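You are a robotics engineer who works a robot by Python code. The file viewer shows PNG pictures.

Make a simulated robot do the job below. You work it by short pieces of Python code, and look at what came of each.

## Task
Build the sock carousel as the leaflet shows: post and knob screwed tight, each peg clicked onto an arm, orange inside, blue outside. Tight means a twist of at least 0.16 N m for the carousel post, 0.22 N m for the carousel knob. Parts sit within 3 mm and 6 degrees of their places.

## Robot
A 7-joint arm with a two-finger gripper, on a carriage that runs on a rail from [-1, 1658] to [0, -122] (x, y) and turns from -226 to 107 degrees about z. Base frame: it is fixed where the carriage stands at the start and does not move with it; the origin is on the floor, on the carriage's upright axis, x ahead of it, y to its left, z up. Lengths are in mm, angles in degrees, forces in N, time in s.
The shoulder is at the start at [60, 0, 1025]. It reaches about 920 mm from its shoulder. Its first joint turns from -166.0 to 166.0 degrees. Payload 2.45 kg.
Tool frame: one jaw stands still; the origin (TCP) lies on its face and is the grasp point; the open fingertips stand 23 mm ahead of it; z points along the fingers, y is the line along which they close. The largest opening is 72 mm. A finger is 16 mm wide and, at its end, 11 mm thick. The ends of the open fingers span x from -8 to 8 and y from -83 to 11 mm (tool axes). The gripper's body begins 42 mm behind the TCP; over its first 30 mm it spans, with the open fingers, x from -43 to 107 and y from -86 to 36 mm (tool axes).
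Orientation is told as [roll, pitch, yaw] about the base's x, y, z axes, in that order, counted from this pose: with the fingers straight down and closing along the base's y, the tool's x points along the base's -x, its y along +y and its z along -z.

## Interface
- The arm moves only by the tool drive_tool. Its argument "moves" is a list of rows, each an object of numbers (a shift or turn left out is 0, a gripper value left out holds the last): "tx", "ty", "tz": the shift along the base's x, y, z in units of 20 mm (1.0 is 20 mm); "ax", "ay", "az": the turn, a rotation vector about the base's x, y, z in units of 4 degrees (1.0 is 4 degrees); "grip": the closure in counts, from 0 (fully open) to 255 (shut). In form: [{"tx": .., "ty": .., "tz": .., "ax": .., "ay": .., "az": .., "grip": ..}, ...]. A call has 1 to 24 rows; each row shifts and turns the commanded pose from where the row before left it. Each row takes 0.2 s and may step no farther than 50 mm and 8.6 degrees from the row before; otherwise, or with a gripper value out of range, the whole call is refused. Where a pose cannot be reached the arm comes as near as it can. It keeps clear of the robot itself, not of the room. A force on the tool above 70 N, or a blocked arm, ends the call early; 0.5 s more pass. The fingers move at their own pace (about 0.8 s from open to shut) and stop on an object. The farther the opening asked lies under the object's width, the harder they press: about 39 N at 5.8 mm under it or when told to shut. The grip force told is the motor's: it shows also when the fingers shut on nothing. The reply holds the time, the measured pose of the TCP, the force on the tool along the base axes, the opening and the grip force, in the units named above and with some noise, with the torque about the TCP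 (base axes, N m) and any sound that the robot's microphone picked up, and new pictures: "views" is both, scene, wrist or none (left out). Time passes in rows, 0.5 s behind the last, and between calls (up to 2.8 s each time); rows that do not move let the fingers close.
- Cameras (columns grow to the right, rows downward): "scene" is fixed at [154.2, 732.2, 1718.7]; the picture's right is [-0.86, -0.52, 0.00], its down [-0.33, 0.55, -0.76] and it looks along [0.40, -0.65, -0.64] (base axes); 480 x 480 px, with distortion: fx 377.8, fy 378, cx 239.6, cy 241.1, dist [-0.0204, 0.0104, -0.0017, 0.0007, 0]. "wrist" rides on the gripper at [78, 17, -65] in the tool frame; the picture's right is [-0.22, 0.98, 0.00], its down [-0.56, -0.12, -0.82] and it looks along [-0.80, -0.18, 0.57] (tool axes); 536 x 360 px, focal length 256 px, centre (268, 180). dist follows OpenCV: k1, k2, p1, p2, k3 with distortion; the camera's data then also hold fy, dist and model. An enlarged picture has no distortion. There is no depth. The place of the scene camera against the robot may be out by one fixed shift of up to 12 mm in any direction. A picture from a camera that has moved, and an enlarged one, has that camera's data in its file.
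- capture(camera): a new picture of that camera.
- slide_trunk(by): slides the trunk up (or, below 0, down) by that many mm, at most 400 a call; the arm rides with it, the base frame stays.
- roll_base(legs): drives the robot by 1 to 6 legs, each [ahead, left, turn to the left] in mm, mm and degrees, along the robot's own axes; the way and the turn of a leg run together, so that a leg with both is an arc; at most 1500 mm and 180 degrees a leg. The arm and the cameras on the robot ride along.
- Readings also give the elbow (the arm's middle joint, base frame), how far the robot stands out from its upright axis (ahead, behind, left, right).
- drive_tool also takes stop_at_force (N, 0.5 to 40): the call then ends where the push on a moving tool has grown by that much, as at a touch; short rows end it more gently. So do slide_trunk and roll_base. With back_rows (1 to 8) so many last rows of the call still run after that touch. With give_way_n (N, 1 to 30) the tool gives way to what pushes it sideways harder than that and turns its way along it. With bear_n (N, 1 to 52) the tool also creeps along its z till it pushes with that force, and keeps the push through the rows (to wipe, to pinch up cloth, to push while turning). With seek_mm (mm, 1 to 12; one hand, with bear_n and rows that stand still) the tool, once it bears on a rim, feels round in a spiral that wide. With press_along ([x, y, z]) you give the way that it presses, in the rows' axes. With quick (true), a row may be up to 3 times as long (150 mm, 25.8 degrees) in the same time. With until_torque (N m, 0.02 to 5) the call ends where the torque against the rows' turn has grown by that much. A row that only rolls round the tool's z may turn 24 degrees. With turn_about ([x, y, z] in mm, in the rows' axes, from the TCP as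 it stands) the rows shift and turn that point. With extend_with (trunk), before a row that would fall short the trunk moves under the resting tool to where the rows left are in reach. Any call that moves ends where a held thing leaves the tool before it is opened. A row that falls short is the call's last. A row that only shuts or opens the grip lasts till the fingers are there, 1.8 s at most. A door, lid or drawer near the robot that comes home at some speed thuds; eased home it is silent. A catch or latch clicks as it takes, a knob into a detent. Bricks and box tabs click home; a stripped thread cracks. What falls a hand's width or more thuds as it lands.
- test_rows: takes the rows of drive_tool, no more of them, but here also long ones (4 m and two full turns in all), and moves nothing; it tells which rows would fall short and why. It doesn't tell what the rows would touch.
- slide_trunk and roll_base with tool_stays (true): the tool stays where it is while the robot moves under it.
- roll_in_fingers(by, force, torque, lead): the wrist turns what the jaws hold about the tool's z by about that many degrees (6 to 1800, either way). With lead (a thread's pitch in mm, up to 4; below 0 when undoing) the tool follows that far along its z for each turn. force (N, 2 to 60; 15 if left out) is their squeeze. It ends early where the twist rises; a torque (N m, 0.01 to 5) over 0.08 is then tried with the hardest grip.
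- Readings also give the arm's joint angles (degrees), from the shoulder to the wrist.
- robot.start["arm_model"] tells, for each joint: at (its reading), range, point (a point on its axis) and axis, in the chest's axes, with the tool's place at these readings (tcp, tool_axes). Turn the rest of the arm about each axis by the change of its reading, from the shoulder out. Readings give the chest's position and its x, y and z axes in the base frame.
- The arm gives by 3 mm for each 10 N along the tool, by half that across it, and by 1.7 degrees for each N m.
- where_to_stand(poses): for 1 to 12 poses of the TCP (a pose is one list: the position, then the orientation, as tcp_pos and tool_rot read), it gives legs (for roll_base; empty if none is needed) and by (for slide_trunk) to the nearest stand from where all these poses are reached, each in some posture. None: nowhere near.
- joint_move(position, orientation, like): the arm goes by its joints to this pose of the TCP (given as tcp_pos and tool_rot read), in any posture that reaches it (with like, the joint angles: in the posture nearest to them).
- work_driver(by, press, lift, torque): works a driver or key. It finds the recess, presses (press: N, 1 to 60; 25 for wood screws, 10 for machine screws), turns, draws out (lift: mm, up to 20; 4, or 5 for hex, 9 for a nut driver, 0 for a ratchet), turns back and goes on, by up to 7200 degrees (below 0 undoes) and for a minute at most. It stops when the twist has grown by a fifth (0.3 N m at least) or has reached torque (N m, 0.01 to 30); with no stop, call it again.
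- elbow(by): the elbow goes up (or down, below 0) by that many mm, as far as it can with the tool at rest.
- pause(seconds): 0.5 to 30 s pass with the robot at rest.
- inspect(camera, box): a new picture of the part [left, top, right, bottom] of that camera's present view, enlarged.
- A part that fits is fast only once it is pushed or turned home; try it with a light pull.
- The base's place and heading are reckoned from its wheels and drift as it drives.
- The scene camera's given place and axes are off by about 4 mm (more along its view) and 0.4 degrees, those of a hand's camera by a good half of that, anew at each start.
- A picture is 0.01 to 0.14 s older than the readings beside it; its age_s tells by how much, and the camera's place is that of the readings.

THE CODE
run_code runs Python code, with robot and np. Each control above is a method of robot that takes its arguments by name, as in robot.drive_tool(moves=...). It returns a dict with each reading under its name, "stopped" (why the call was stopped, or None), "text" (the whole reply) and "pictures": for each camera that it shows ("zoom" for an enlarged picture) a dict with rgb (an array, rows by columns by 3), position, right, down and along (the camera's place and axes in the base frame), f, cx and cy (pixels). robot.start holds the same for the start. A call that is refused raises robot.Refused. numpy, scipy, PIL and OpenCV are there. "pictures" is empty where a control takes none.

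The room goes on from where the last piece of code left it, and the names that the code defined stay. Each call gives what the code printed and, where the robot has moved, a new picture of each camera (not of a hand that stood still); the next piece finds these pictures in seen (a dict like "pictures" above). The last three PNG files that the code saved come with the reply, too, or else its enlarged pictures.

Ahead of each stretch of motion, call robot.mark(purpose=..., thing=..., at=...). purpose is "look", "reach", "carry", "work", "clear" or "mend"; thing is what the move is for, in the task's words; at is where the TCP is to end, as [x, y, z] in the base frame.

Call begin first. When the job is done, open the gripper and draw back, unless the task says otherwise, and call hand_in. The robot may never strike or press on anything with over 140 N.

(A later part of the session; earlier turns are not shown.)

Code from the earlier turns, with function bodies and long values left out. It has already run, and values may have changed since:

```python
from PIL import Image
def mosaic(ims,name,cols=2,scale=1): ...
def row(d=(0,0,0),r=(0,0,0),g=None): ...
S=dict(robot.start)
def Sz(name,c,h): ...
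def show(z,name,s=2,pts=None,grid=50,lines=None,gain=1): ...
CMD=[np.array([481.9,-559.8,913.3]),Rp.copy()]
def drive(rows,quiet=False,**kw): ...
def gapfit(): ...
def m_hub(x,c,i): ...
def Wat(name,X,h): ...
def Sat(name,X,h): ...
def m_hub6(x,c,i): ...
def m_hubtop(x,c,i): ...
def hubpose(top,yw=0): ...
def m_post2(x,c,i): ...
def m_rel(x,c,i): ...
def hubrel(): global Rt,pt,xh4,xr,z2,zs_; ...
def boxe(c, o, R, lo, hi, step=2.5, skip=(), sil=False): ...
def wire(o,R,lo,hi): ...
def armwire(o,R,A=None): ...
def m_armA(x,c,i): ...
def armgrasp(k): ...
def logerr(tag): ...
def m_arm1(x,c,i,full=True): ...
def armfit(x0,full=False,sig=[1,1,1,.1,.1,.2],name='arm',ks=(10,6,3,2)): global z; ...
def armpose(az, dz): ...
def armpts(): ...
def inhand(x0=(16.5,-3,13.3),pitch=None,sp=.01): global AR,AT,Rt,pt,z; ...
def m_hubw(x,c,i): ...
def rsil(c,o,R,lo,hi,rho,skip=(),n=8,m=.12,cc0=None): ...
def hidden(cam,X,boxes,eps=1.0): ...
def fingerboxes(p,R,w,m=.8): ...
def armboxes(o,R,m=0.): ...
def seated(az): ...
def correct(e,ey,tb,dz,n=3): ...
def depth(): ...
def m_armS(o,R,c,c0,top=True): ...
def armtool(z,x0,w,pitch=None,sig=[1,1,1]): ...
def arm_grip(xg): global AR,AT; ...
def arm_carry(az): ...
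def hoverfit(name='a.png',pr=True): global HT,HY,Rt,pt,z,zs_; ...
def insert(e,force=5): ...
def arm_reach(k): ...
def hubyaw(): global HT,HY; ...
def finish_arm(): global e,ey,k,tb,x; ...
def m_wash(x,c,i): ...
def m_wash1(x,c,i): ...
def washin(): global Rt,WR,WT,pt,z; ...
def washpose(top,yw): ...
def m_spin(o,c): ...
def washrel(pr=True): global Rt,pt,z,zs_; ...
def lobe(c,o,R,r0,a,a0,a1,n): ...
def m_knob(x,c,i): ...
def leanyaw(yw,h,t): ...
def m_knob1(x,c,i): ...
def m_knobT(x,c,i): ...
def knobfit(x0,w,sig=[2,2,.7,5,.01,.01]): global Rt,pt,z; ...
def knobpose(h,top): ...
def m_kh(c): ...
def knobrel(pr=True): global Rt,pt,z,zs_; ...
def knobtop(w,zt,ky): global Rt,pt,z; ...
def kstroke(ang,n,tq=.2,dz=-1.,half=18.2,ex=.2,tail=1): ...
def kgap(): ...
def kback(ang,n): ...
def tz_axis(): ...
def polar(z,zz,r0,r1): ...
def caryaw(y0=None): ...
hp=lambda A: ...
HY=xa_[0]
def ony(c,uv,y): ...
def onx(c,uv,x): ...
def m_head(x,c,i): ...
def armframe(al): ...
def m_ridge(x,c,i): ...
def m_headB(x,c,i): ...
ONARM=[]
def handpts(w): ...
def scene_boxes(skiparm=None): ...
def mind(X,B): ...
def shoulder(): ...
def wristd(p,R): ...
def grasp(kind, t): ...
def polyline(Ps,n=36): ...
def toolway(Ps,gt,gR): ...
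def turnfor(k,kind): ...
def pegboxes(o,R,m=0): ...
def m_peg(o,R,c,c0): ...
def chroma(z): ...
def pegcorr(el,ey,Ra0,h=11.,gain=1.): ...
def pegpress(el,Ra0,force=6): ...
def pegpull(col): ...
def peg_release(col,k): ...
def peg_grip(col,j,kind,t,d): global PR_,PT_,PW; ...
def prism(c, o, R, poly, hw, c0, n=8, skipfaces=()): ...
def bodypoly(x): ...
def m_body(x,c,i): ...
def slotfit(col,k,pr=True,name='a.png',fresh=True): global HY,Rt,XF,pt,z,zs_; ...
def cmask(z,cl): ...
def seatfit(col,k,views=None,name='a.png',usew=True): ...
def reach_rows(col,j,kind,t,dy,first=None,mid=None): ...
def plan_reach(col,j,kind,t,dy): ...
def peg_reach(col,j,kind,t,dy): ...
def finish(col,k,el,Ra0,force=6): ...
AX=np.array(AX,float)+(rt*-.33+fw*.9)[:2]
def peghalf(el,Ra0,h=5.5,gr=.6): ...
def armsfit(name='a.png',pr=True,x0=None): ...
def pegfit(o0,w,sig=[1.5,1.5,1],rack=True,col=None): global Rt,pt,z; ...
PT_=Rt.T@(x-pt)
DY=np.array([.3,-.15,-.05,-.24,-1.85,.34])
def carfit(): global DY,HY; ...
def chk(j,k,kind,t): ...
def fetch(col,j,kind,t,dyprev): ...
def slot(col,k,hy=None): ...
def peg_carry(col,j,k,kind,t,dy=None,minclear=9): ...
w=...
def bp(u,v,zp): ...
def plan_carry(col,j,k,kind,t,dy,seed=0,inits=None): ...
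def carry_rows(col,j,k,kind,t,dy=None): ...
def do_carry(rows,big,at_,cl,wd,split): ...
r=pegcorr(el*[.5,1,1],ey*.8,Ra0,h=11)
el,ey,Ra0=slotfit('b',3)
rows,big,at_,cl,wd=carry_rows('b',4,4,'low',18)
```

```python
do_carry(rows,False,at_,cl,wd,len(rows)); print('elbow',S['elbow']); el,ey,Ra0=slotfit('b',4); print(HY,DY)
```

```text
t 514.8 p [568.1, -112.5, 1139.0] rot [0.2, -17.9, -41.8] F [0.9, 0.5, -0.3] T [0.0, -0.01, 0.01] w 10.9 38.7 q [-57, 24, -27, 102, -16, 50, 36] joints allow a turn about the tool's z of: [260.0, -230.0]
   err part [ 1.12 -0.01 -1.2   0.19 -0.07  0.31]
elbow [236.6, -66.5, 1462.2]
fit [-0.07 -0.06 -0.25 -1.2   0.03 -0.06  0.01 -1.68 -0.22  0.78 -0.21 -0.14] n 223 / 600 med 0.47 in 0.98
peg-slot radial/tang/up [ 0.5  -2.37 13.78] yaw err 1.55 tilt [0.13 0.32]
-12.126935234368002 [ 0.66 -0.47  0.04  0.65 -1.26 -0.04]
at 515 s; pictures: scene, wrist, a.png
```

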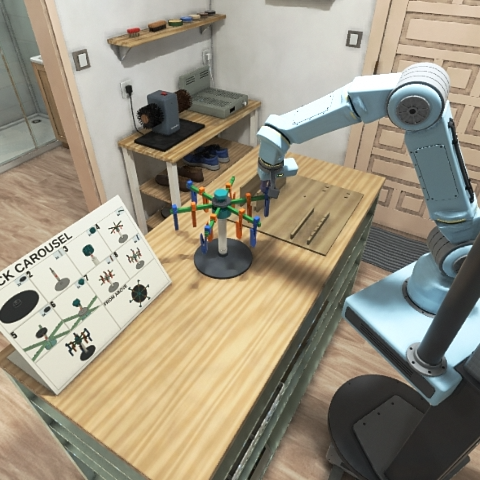

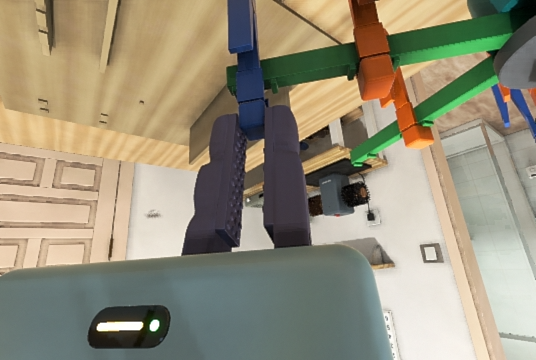

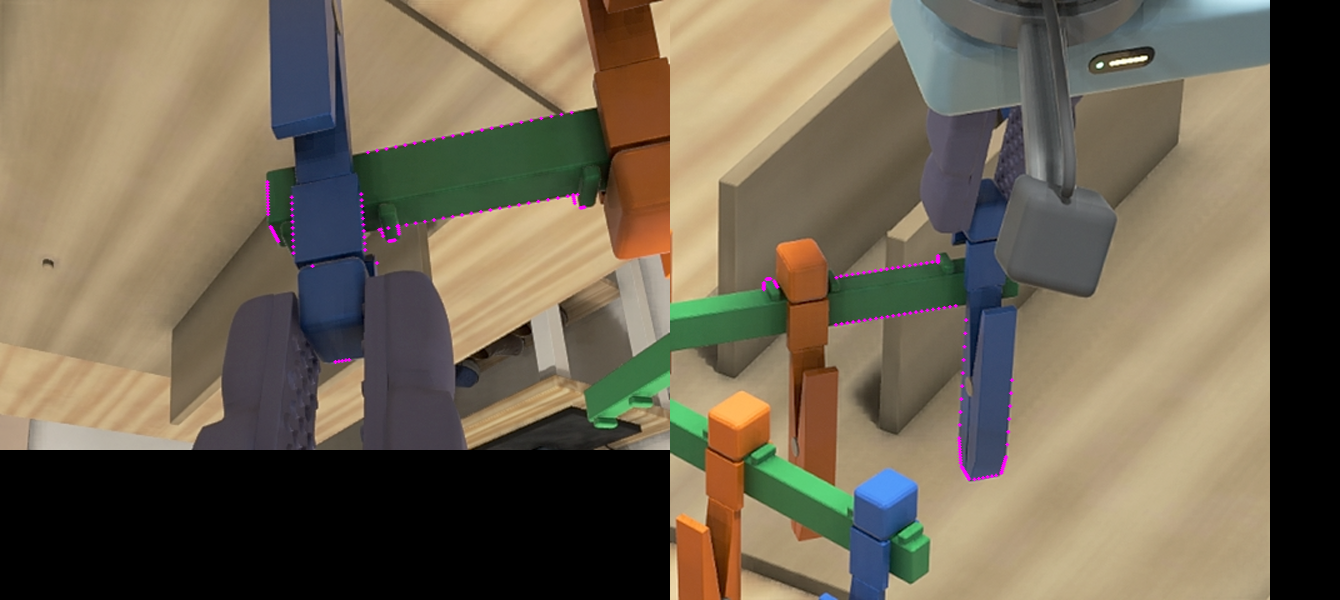

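```python
d=Ra0@np.array([-el[0]*.6,-el[1]+2.6,11-el[2]])
r=drive([row(d*[.35,.35,.6]),row(d*[.3,.3,.4]),row(d*[.2,.2,0]),row(d*[.15,.15,0]),row()],stop_at_force=4); logerr('corr')
DY[4]=0; el,ey,Ra0=slotfit('b',4)
```

```text
t 515.9 p [570.6, -115.1, 1137.3] rot [0.2, -17.9, -41.8] F [0.4, 0.1, -0.9] T [0.01, 0.02, 0.0] w 10.9 38.8 q [-56, 25, -27, 102, -16, 50, 35] joints allow a turn about the tool's z of: [260.0, -230.0]
   err corr [-0.23  0.99 -0.82  0.17 -0.09  0.32]
fit [-0.12 -0.08 -0.31  0.14  0.03 -0.06 -0.   -1.63  0.43  0.18 -0.17 -0.11] n 216 / 600 med 0.4 in 1.0
peg-slot radial/tang/up [-0.14 -2.23 10.86] yaw err 0.22 tilt [0.13 0.29]
at 516 s; pictures: scene, wrist, a.png
```

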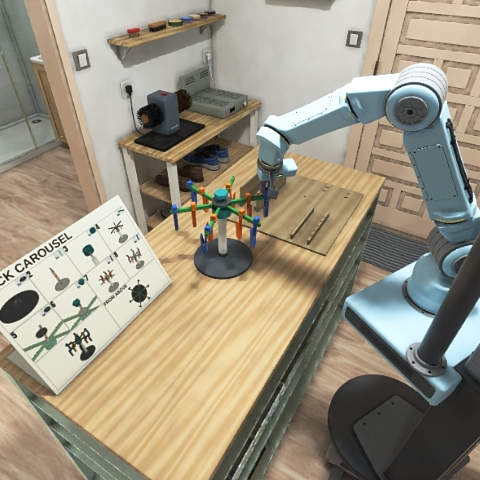

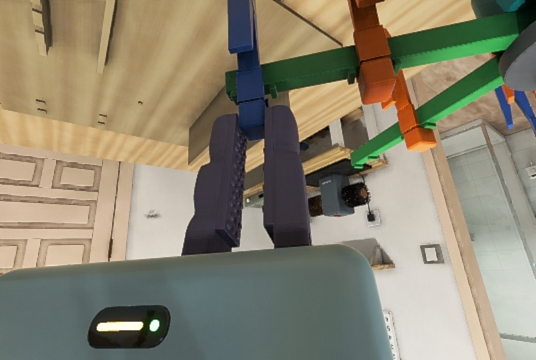

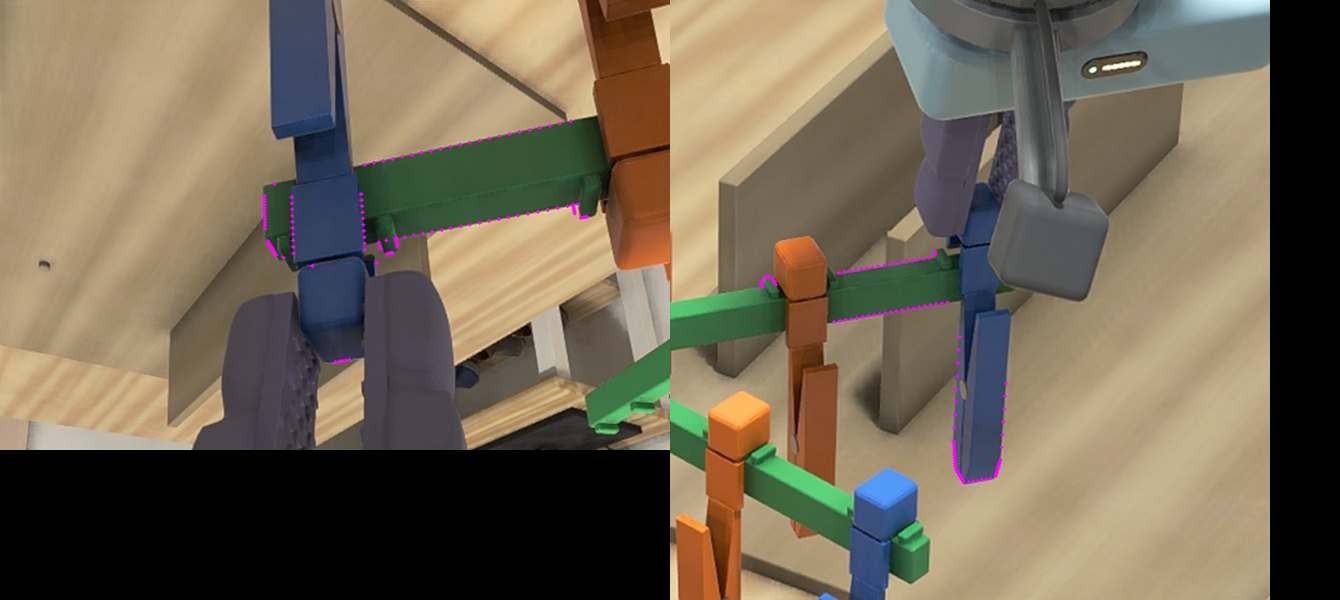

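```python
o1,R1=slot('b',4); robot.mark(purpose='work',thing='blue peg',at=(o1-CMD[1]@PT_).tolist())
r=pegpress(np.array([0,-.7,el[2]]),Ra0); el,ey,Ra0=slotfit('b',4)
```

```text
t 518.9 p [570.7, -116.0, 1126.9] rot [0.6, -18.0, -42.3] F [0.5, 0.1, 1.7] T [0.05, 0.01, -0.04] w 10.9 38.4 q [-56, 26, -27, 103, -15, 48, 36] joints allow a turn about the tool's z of: [260.0, -240.0] | heard: snap | stopped in row 11: the force on the tool changed by as much as was asked; the commanded pose now lies on the row's line, as far along as the tool got
left 0.97 heard snap
fit [-0.12 -0.1  -0.26 -0.35 -0.05 -0.04  0.03 -0.93  0.43 -0.77 -0.5  -0.3 ] n 173 / 600 med 0.31 in 0.95
peg-slot radial/tang/up [ 0.24  0.09 -0.04] yaw err 0.49 tilt [0.55 0.86]
at 519 s; pictures: scene, wrist, a.png
```

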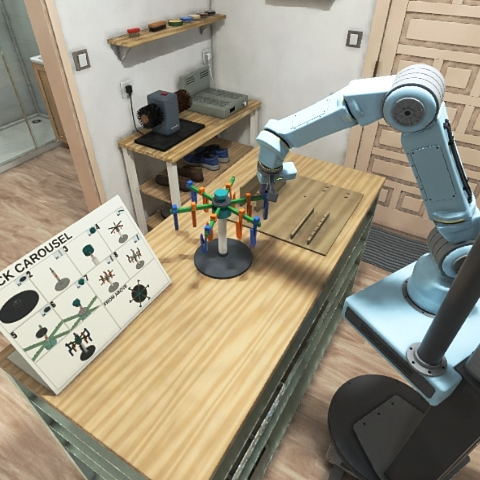

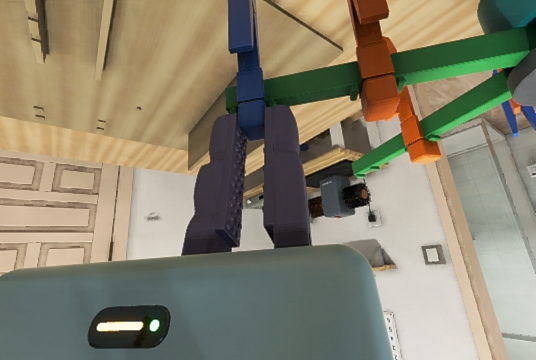

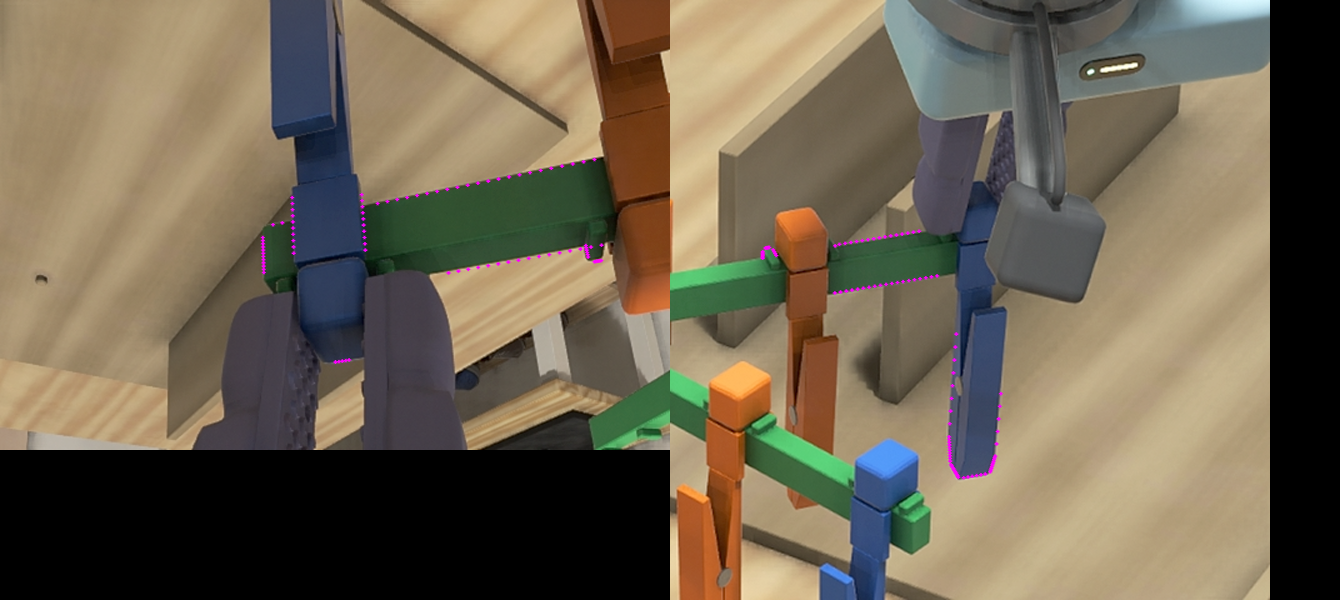

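```python
ok=pegpull('b'); print('holds',ok)
if ok: peg_release('b',4); seatfit('b',4,name='b.png')
```

```text
t 520.7 p [570.3, -114.7, 1126.5] rot [-0.1, -17.8, -42.1] F [0.5, 0.9, 1.4] T [0.0, 0.04, 0.02] w 10.9 39.0 q [-56, 26, -27, 103, -15, 48, 36] joints allow a turn about the tool's z of: [260.0, -240.0] | stopped in row 7: the force on the tool changed by as much as was asked; the commanded pose now lies on the row's line, as far along as the tool got
holds True
b 4 peg on arm: radial -0.11 up 0.74 tang 0.07 swing 0.19 tilt -0.10 arm [ 0.01  1.02 -0.15  0.36]
at 522 s; pictures: scene, wrist, b.png
```

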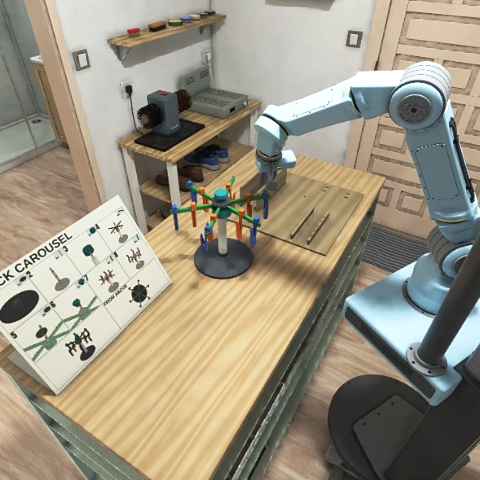

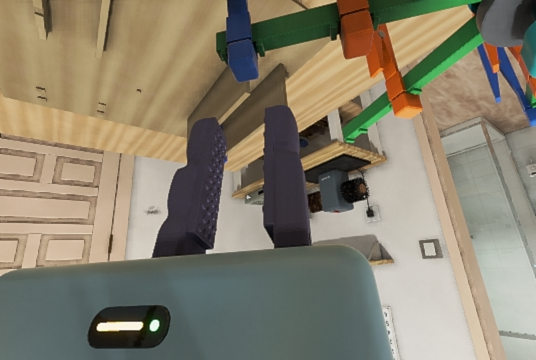

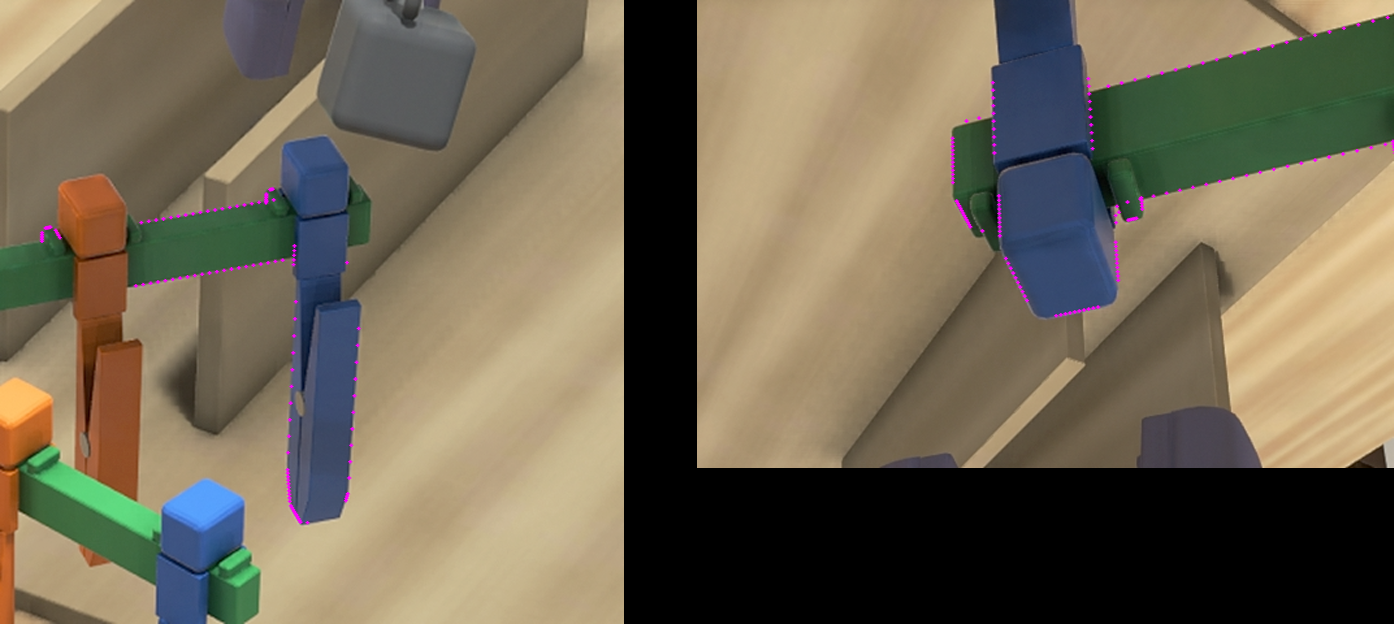

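```python
fetch('b',5,'low',23,turnfor(4,'low'))
rows,big,at_,cl,wd=carry_rows('b',5,5,'low',23)
```

```text
return vias [596, -164, 1148, 654, -296, 1119, 10, 127]
rows 17 clear 21 wrist 719
t 526.0 p [745.7, -497.3, 1003.6] rot [0.4, -22.9, -0.4] F [-0.5, 0.4, 0.6] T [0.01, 0.0, -0.04] w 21.7 0.0 q [2, 68, 3, 37, -8, 64, -51] joints allow a turn about the tool's z of: [240.0, -130.0]
   err down [ 0.38 -0.68  0.47  0.42  0.06 -0.21]
fit [ 755.58 -507.2   974.44] n 50 / 72 med 0.37 in 0.84
peg offset from ideal grasp [ 0.1  -4.62  0.27]
t 527.5 p [746.8, -500.7, 1002.2] rot [0.3, -23.0, 0.1] F [-0.2, -0.1, -0.7] T [-0.02, -0.01, -0.02] w 11.0 38.5 q [3, 69, 4, 35, -8, 66, -52] mean force: [-0.39, 0.13, 0.22] | joints allow a turn about the tool's z of: [240.0, -130.0]
fit [ 755.44 -506.09  974.66] n 36 / 72 med 0.36 in 0.89
peg in tool [ 2.97 -4.85 29.01] ideal [ 2.9  -5.8  29.84]
arm yaw [-11.44 -12.57 -12.06 -11.47 -11.34 -12.15] tangential at r=81 [ 0.37 -0.93 -0.34  0.34  0.49 -0.45]
  cost 411
b 5 -> 5 low 23 turn 18 len 362 clear 11 wrist 716 vias [[696, -284, 1115, 106], [681, -198, 1132, 135]]
rows 19 clear [3, 12, 26, 34, 40, 48, 56, 66, 45, 33, 21, 13, 2] wrist 717
[2, 6, 25, 46, 38, 46, 46, 46, 46, 46, 37, 18, 17, 17, 15, 4, 2, 1, 0]
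at 528 s; pictures: scene, wrist, c.png, d.png
```

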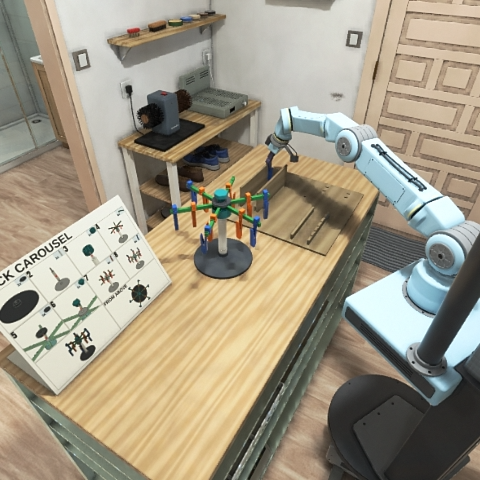

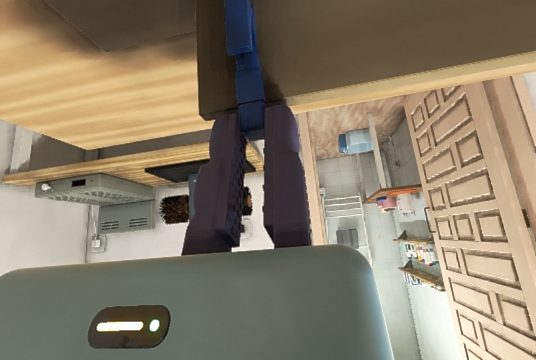

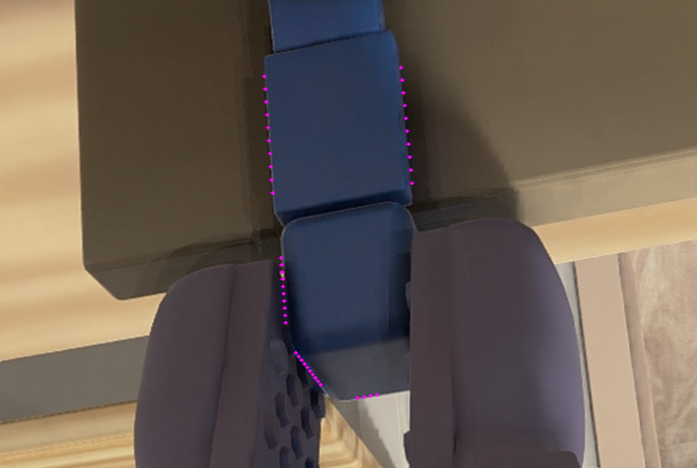

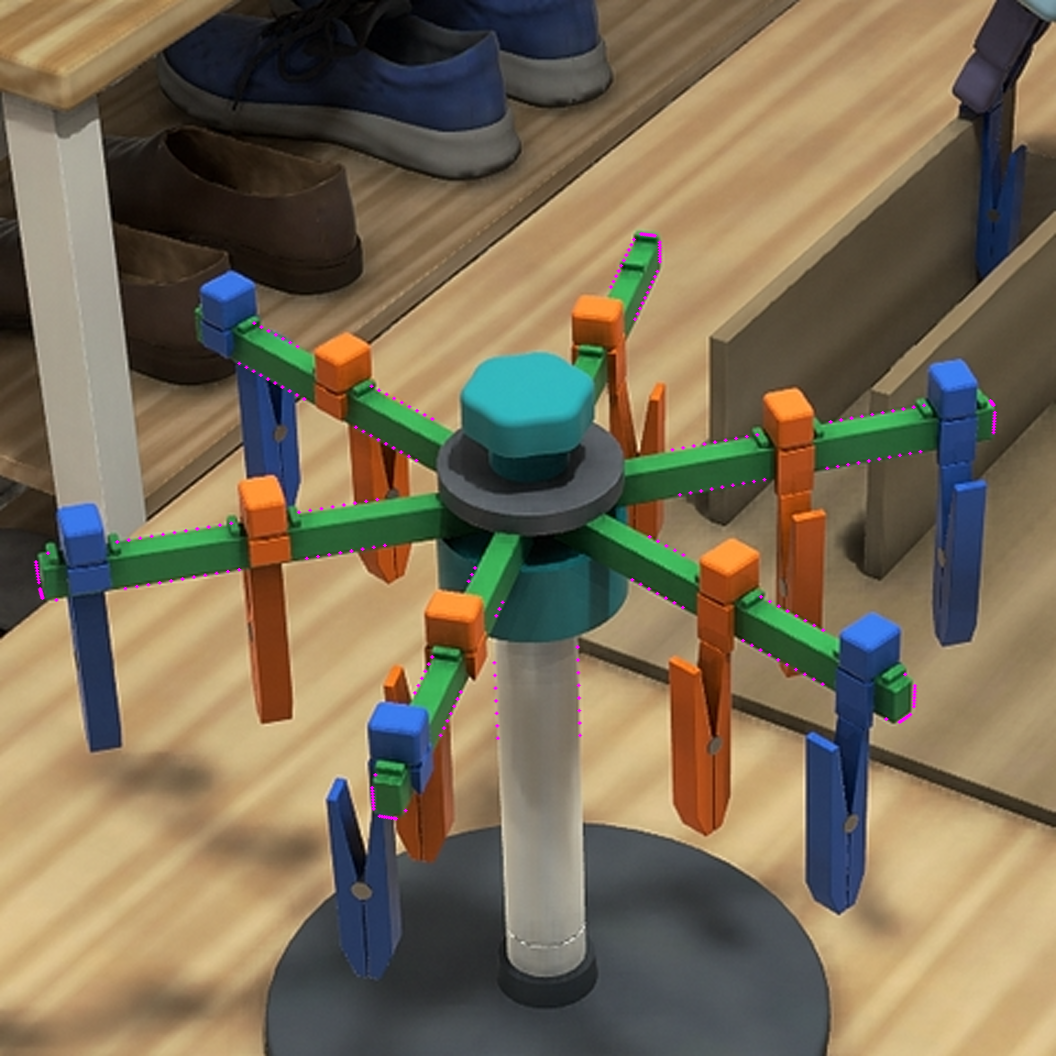

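```python
do_carry(rows,False,at_,cl,wd,len(rows)); print('elbow',S['elbow']); el,ey,Ra0=slotfit('b',5)
```

```text
t 531.5 p [692.3, -151.3, 1139.8] rot [0.1, -22.8, 18.1] F [-0.2, 0.3, -0.3] T [0.02, -0.01, -0.04] w 11.0 38.7 q [-21, 35, 8, 81, -8, 49, -36] joints allow a turn about the tool's z of: [300.0, -160.0]
   err part [-0.    0.49  0.18  0.13  0.22 -0.08]
elbow [315.6, -175.0, 1414.7]
fit [-0.17  0.05  0.04 -0.56 -0.31 -0.07  0.24  0.8  -2.17 -1.01 -0.45  0.01] n 204 / 613 med 0.62 in 0.88
peg-slot radial/tang/up [ 2.   -1.18 13.  ] yaw err 0.47 tilt [0.28 0.18]
at 531 s; pictures: scene, wrist, a.png
```

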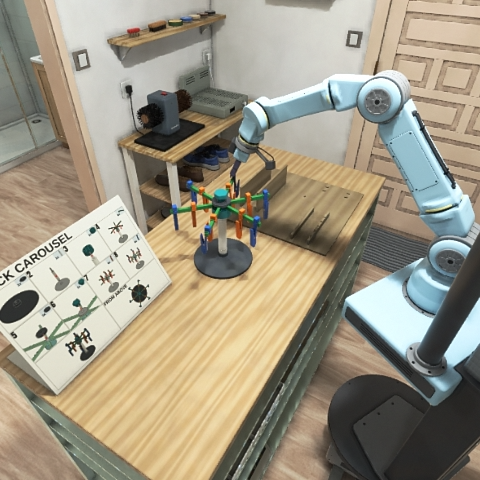

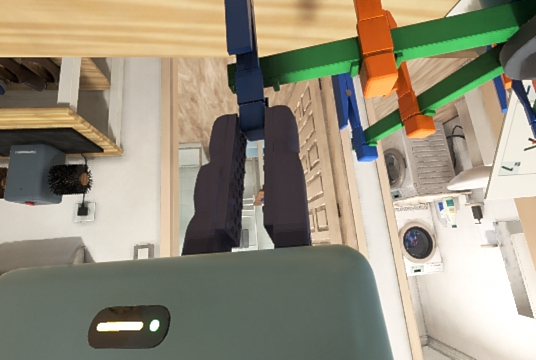

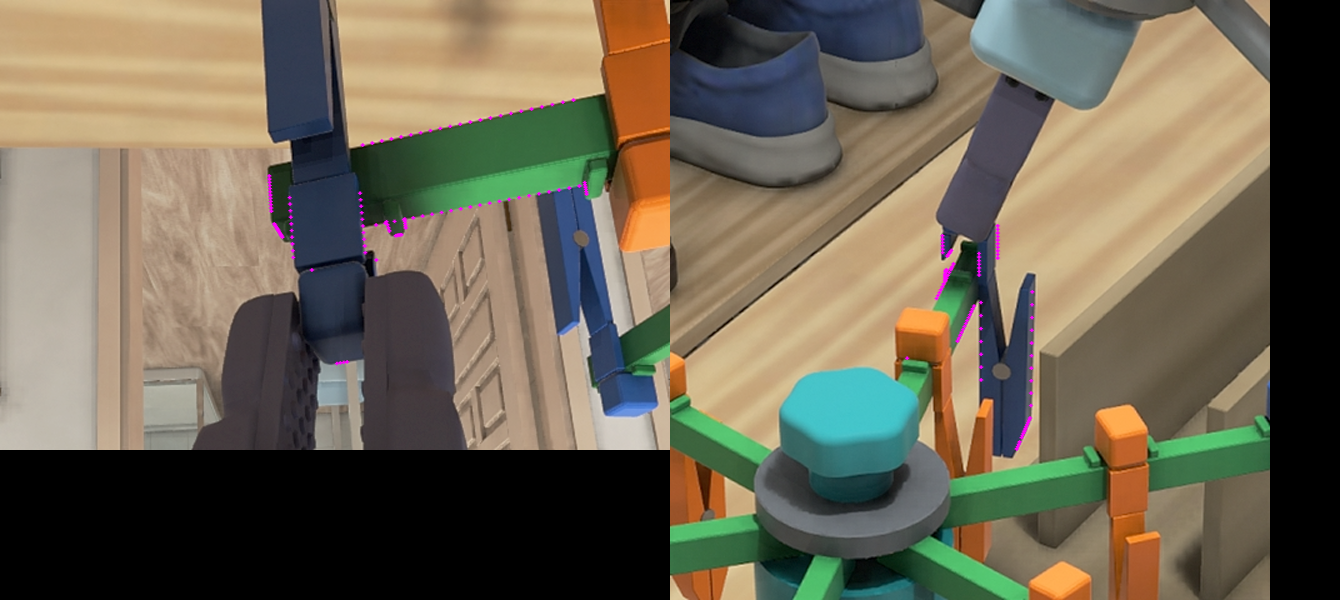

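```python
r=pegcorr(el*[.75,1.1,1],0,Ra0,h=11); logerr('corr'); print(r.get('heard'),S['force'])
el,ey,Ra0=slotfit('b',5)
```

```text
err corr [ 0.7   0.39 -1.2   0.09  0.18 -0.13]
None [-0.5, 0.1, 0.0]
fit [-0.18  0.06  0.05 -0.15 -0.19 -0.05  0.17  1.46 -2.76  0.06 -0.19  0.03] n 183 / 613 med 0.45 in 0.88
peg-slot radial/tang/up [ 1.59 -0.1  10.7 ] yaw err 0.0 tilt [0.05 0.11]
at 532 s; pictures: scene, wrist, a.png
```

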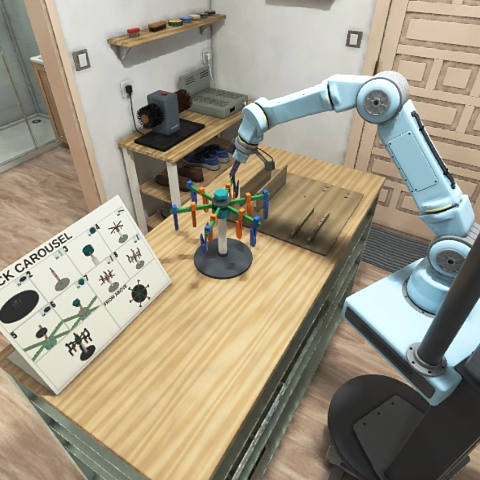

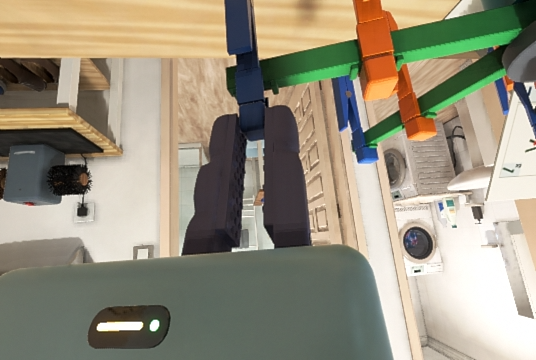

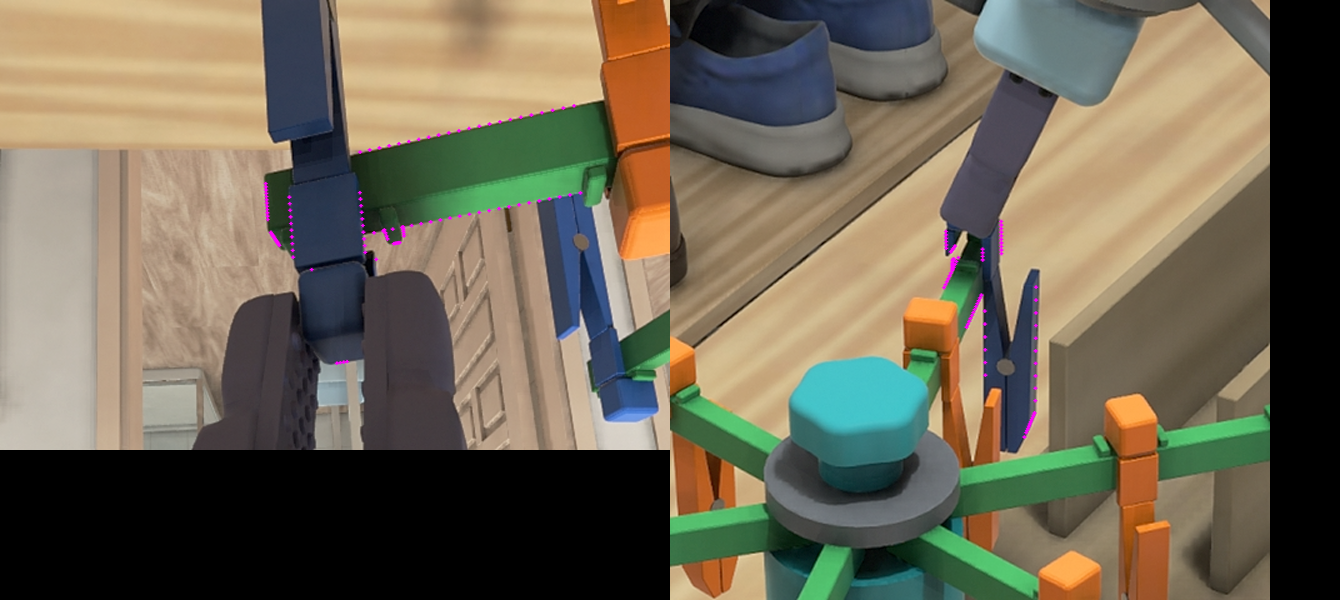

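```python
peghalf(el,Ra0,h=6,gr=.85); el,ey,Ra0=slotfit('b',5)
```

```text
None None [1.0, 0.4, 0.3]
   err half [-0.78 -0.25 -0.14  0.11  0.17 -0.08]
fit [-0.19  0.05  0.02 -0.2  -0.25 -0.08  0.25  1.54 -2.13 -0.66 -0.38  0.03] n 166 / 613 med 0.5 in 0.9
peg-slot radial/tang/up [-0.16 -1.21  6.32] yaw err 0.11 tilt [0.25 0.13]
at 534 s; pictures: scene, wrist, a.png
```

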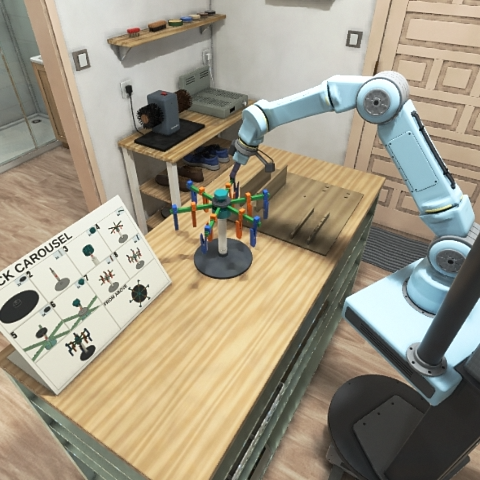

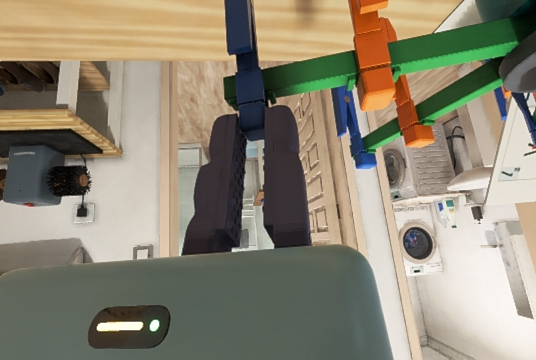

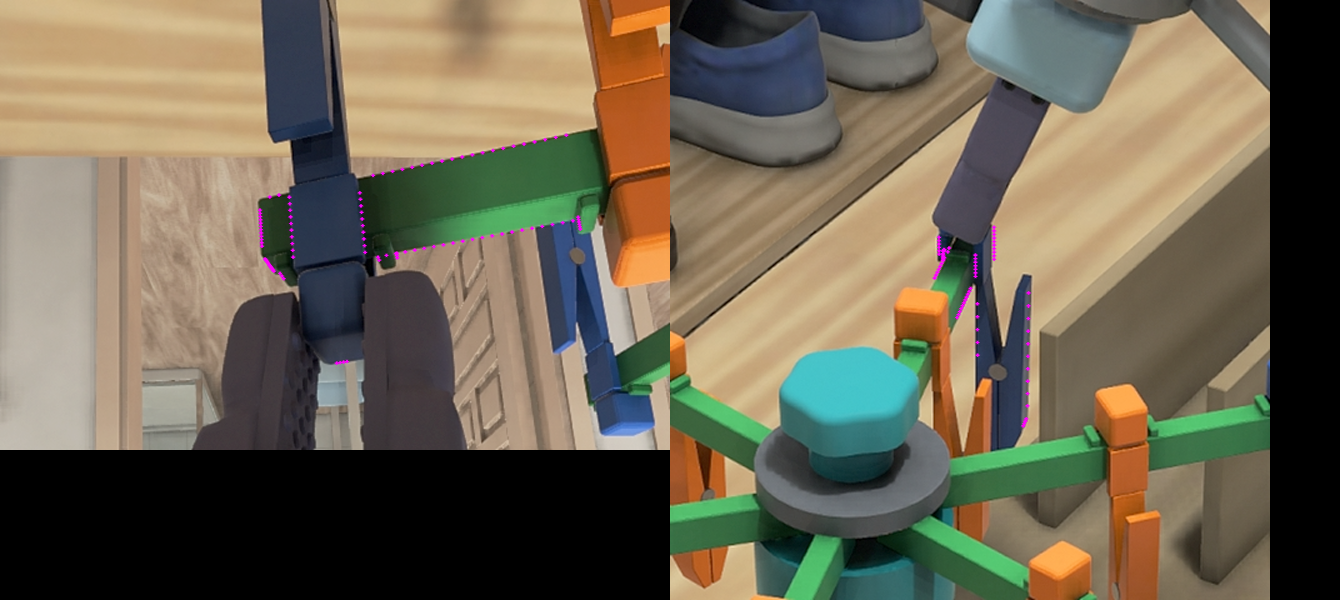

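```python
finish('b',5,el*[0,.6,1],Ra0)
```

```text
t 535.4 p [693.5, -149.5, 1126.0] rot [0.3, -23.0, 18.0] F [-0.4, 0.3, 4.5] T [0.15, 0.02, -0.05] w 11.0 39.5 q [-20, 36, 8, 82, -7, 47, -35] joints allow a turn about the tool's z of: [270.0, -170.0] | heard: snap
left -0.97 heard snap
fit [-0.2   0.03 -0.06 -0.18 -0.08 -0.06  0.15  0.9  -2.23  0.07 -0.37 -0.03] n 111 / 613 med 0.45 in 0.96
peg-slot radial/tang/up [ 0.27 -0.5  -0.14] yaw err 0.1 tilt [0.36 0.33]
t 537.3 p [692.8, -149.7, 1126.1] rot [0.3, -22.9, 17.8] F [0.8, 0.9, 0.6] T [0.04, 0.0, -0.12] w 11.0 38.7 q [-22, 36, 6, 82, -6, 47, -36] joints allow a turn about the tool's z of: [300.0, -170.0] | stopped in row 7: the force on the tool changed by as much as was asked; the commanded pose now lies on the row's line, as far along as the tool got
holds True
b 5 peg on arm: radial 0.17 up 0.54 tang -0.23 swing 0.14 tilt -0.13 arm [-0.53 -0.22 -0.24 -0.05]
at 539 s; pictures: scene, wrist, a.png, b.png
```

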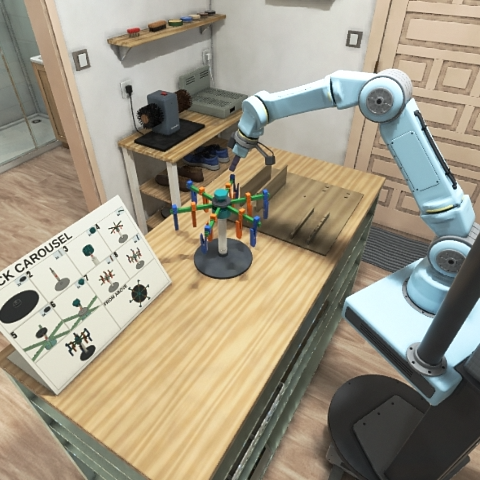

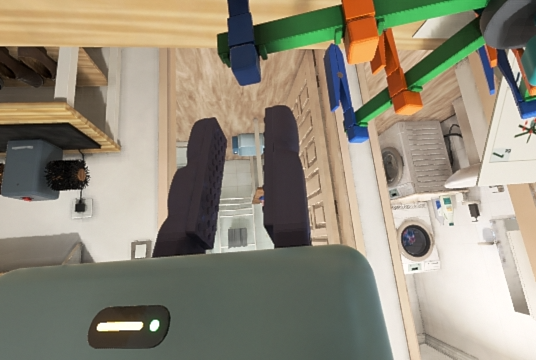

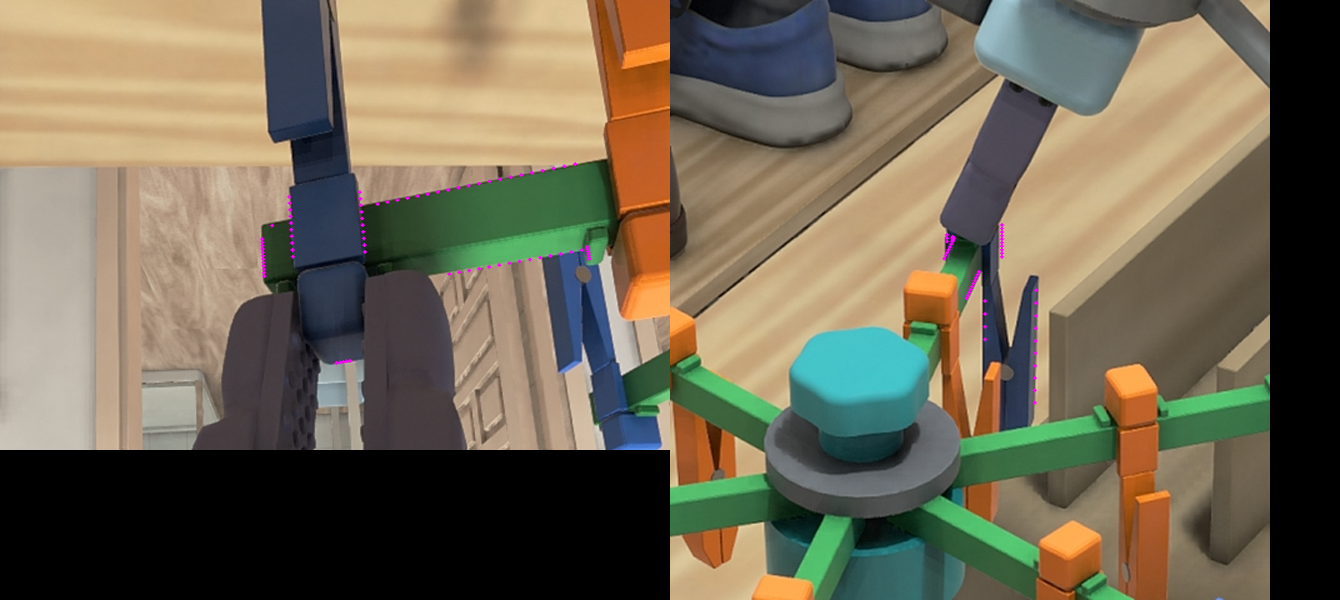

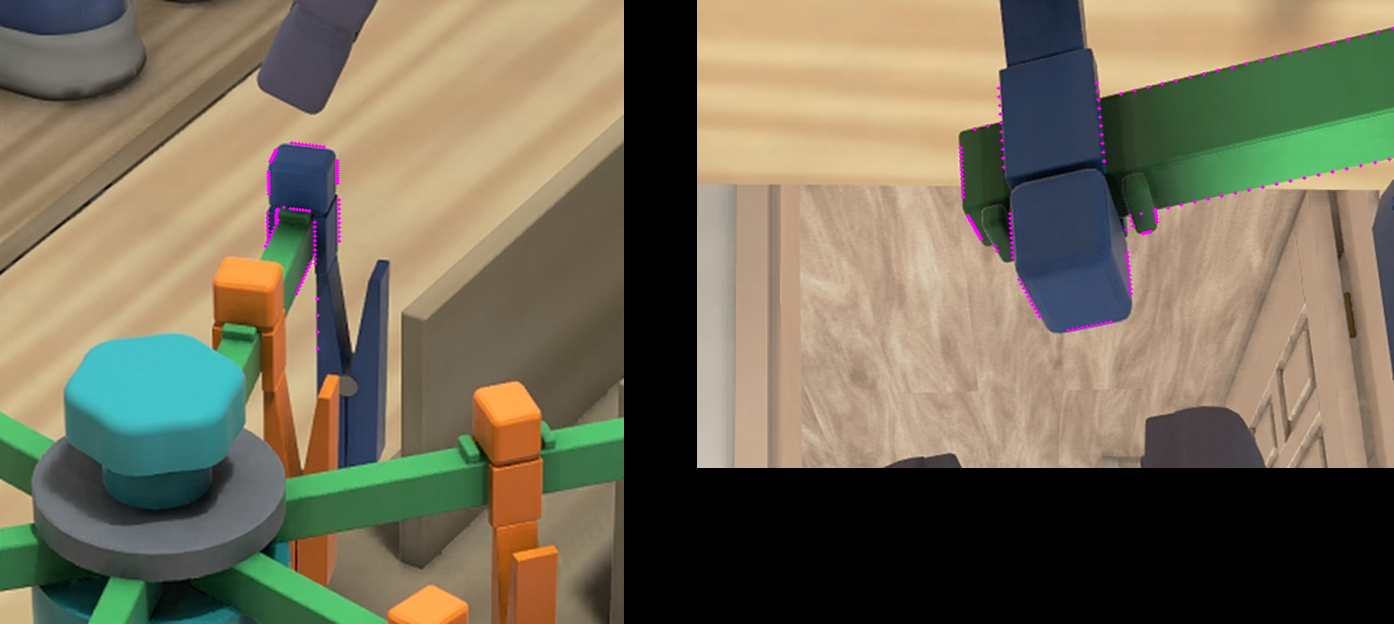

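```python
carfit()
for col,k in ONARM: seatfit(col,k,name='b.png',usew=False)
l1=Sz('lf1',(138,290),22); l2=Sz('lf2',(80,344),24); l3=Sz('lf3',(85,290),90); w=Sat('all',[AX[0],AX[1],1030],62)
mosaic([show(v,None,1.4,grid=0) for v in (l1,l2,l3,w)],'a.png')
Image.open('d.png').save('d2.png')
```

```text
arm yaw [-11.39 -12.39 -12.08 -11.66 -11.28 -11.79] tangential at r=81 [ 0.39 -0.77 -0.41  0.07  0.52 -0.07]
o 0 peg on arm: radial -0.35 up 0.67 tang -0.03 swing -0.41 tilt -0.06 arm [-0.03  0.48 -0.05 -0.1 ]
o 1 peg on arm: radial 0.04 up 0.83 tang -0.02 swing -0.72 tilt -0.45 arm [-0.8  -0.68  0.04 -0.7 ]
o 2 peg on arm: radial -0.26 up 0.02 tang 0.04 swing -0.15 tilt -0.78 arm [-0.52 -0.17  0.22 -0.5 ]
o 3 peg on arm: radial 0.41 up 0.66 tang 0.01 swing -0.68 tilt -0.58 arm [-0.59 -0.06  0.17  0.25]
o 4 peg on arm: radial 0.29 up 1.05 tang 0.01 swing -0.27 tilt -0.47 arm [ 0.03  0.27 -0.    0.7 ]
o 5 peg on arm: radial 0.24 up 0.00 tang -0.00 swing 0.61 tilt 0.21 arm [-0.1  -0.24 -0.08  0.06]
b 0 peg on arm: radial -0.26 up 1.02 tang -0.03 swing 0.00 tilt 0.02 arm [-0.08  0.31 -0.06 -0.18]
b 1 peg on arm: radial 0.18 up 0.81 tang -0.02 swing -0.31 tilt 0.01 arm [-0.92 -1.45  0.09 -0.28]
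b 2 peg on arm: radial -0.54 up 0.40 tang 0.04 swing -0.15 tilt -0.70 arm [-0.56 -0.7   0.24 -0.4 ]
b 3 peg on arm: radial -0.03 up 0.64 tang 0.01 swing -0.60 tilt -0.26 arm [-0.62  0.12  0.18  0.11]
b 4 peg on arm: radial -0.08 up 0.68 tang 0.02 swing -0.21 tilt -0.11 arm [-0.01  0.77  0.    0.26]
b 5 peg on arm: radial 0.54 up -0.75 tang -0.10 swing 0.23 tilt 0.10 arm [-0.04 -0.28 -0.04  0.03]
Traceback (most recent call last):
  File "code188", line 3, in <module>
    l1=Sz('lf1',(138,290),22); l2=Sz('lf2',(80,344),24); l3=Sz('lf3',(85,290),90); w=Sat('all',[AX[0],AX[1],1030],62)
                                                            ~~^^^^^^^^^^^^^^^^^^^
  File "code14", line 8, in Sz
    z=zs('scene',(round(c[0]),round(c[1])),h); z['cam']='s'; Z[name]=z; return z
  File "code3", line 4, in zs
    return zoom(cam,[c[0]-h,c[1]-hy,c[0]+h,c[1]+hy])
  File "code2", line 4, in zoom
    r=robot.inspect(camera=cam,box=[int(b) for b in box]); return r['pictures']['zoom']
Refused: -5 is not a number from 0 to 480
at 539 s; pictures: d.png, b.png
```

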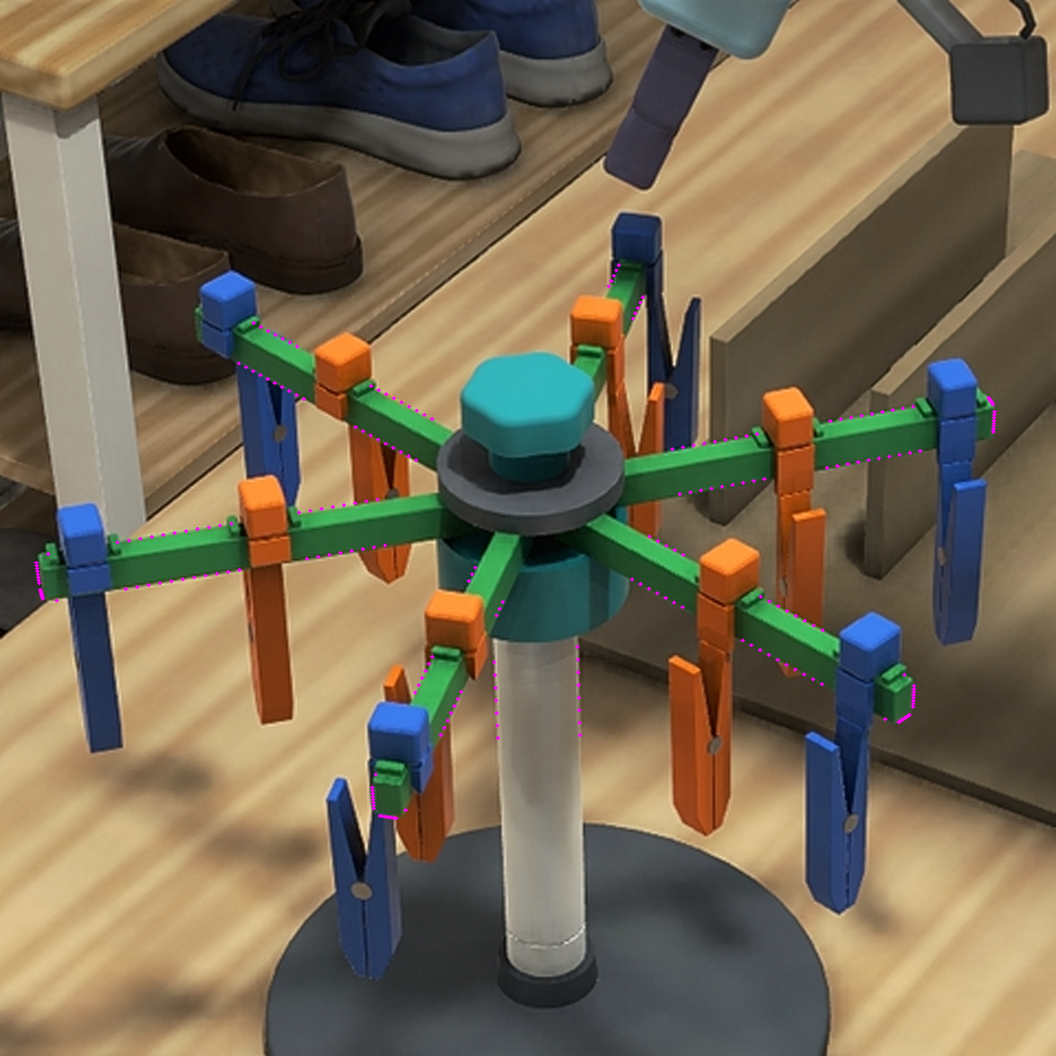

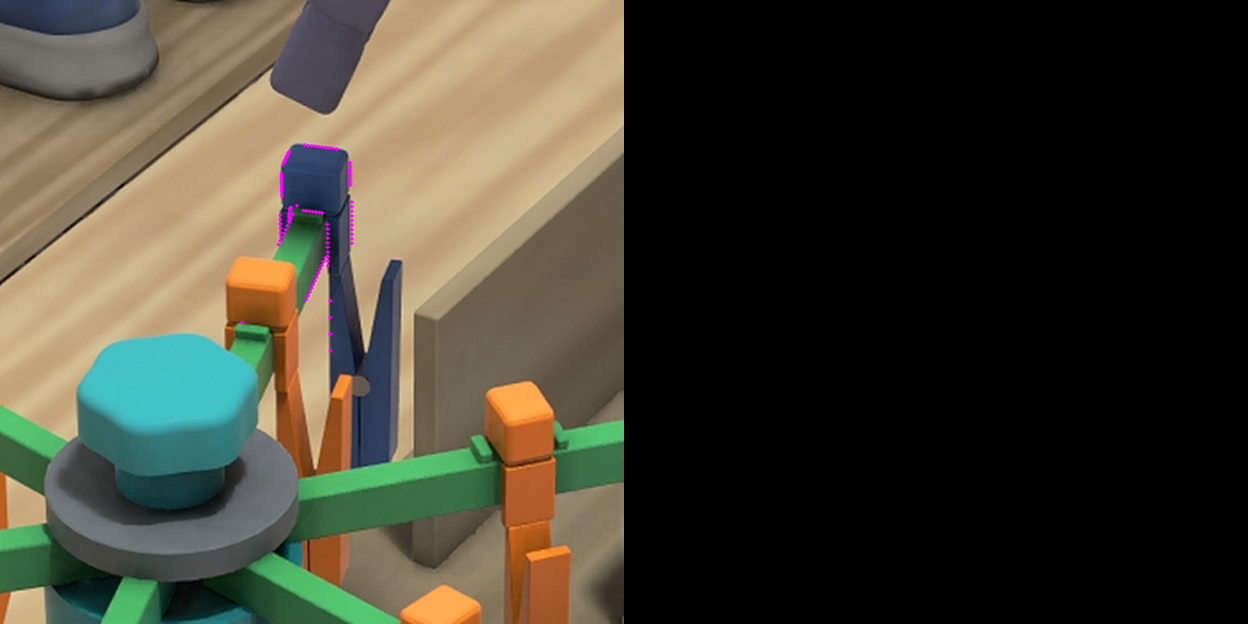

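```python
l1=Sz('lf1',(138,290),22); l2=Sz('lf2',(80,344),24); l3=Sz('lf3',(92,290),90); w=Sat('all',[AX[0],AX[1],1020],62)
mosaic([show(v,None,1.4,grid=0) for v in (l1,l2,l3,w)],'a.png')
```

```text
at 539 s; pictures: a.png
```

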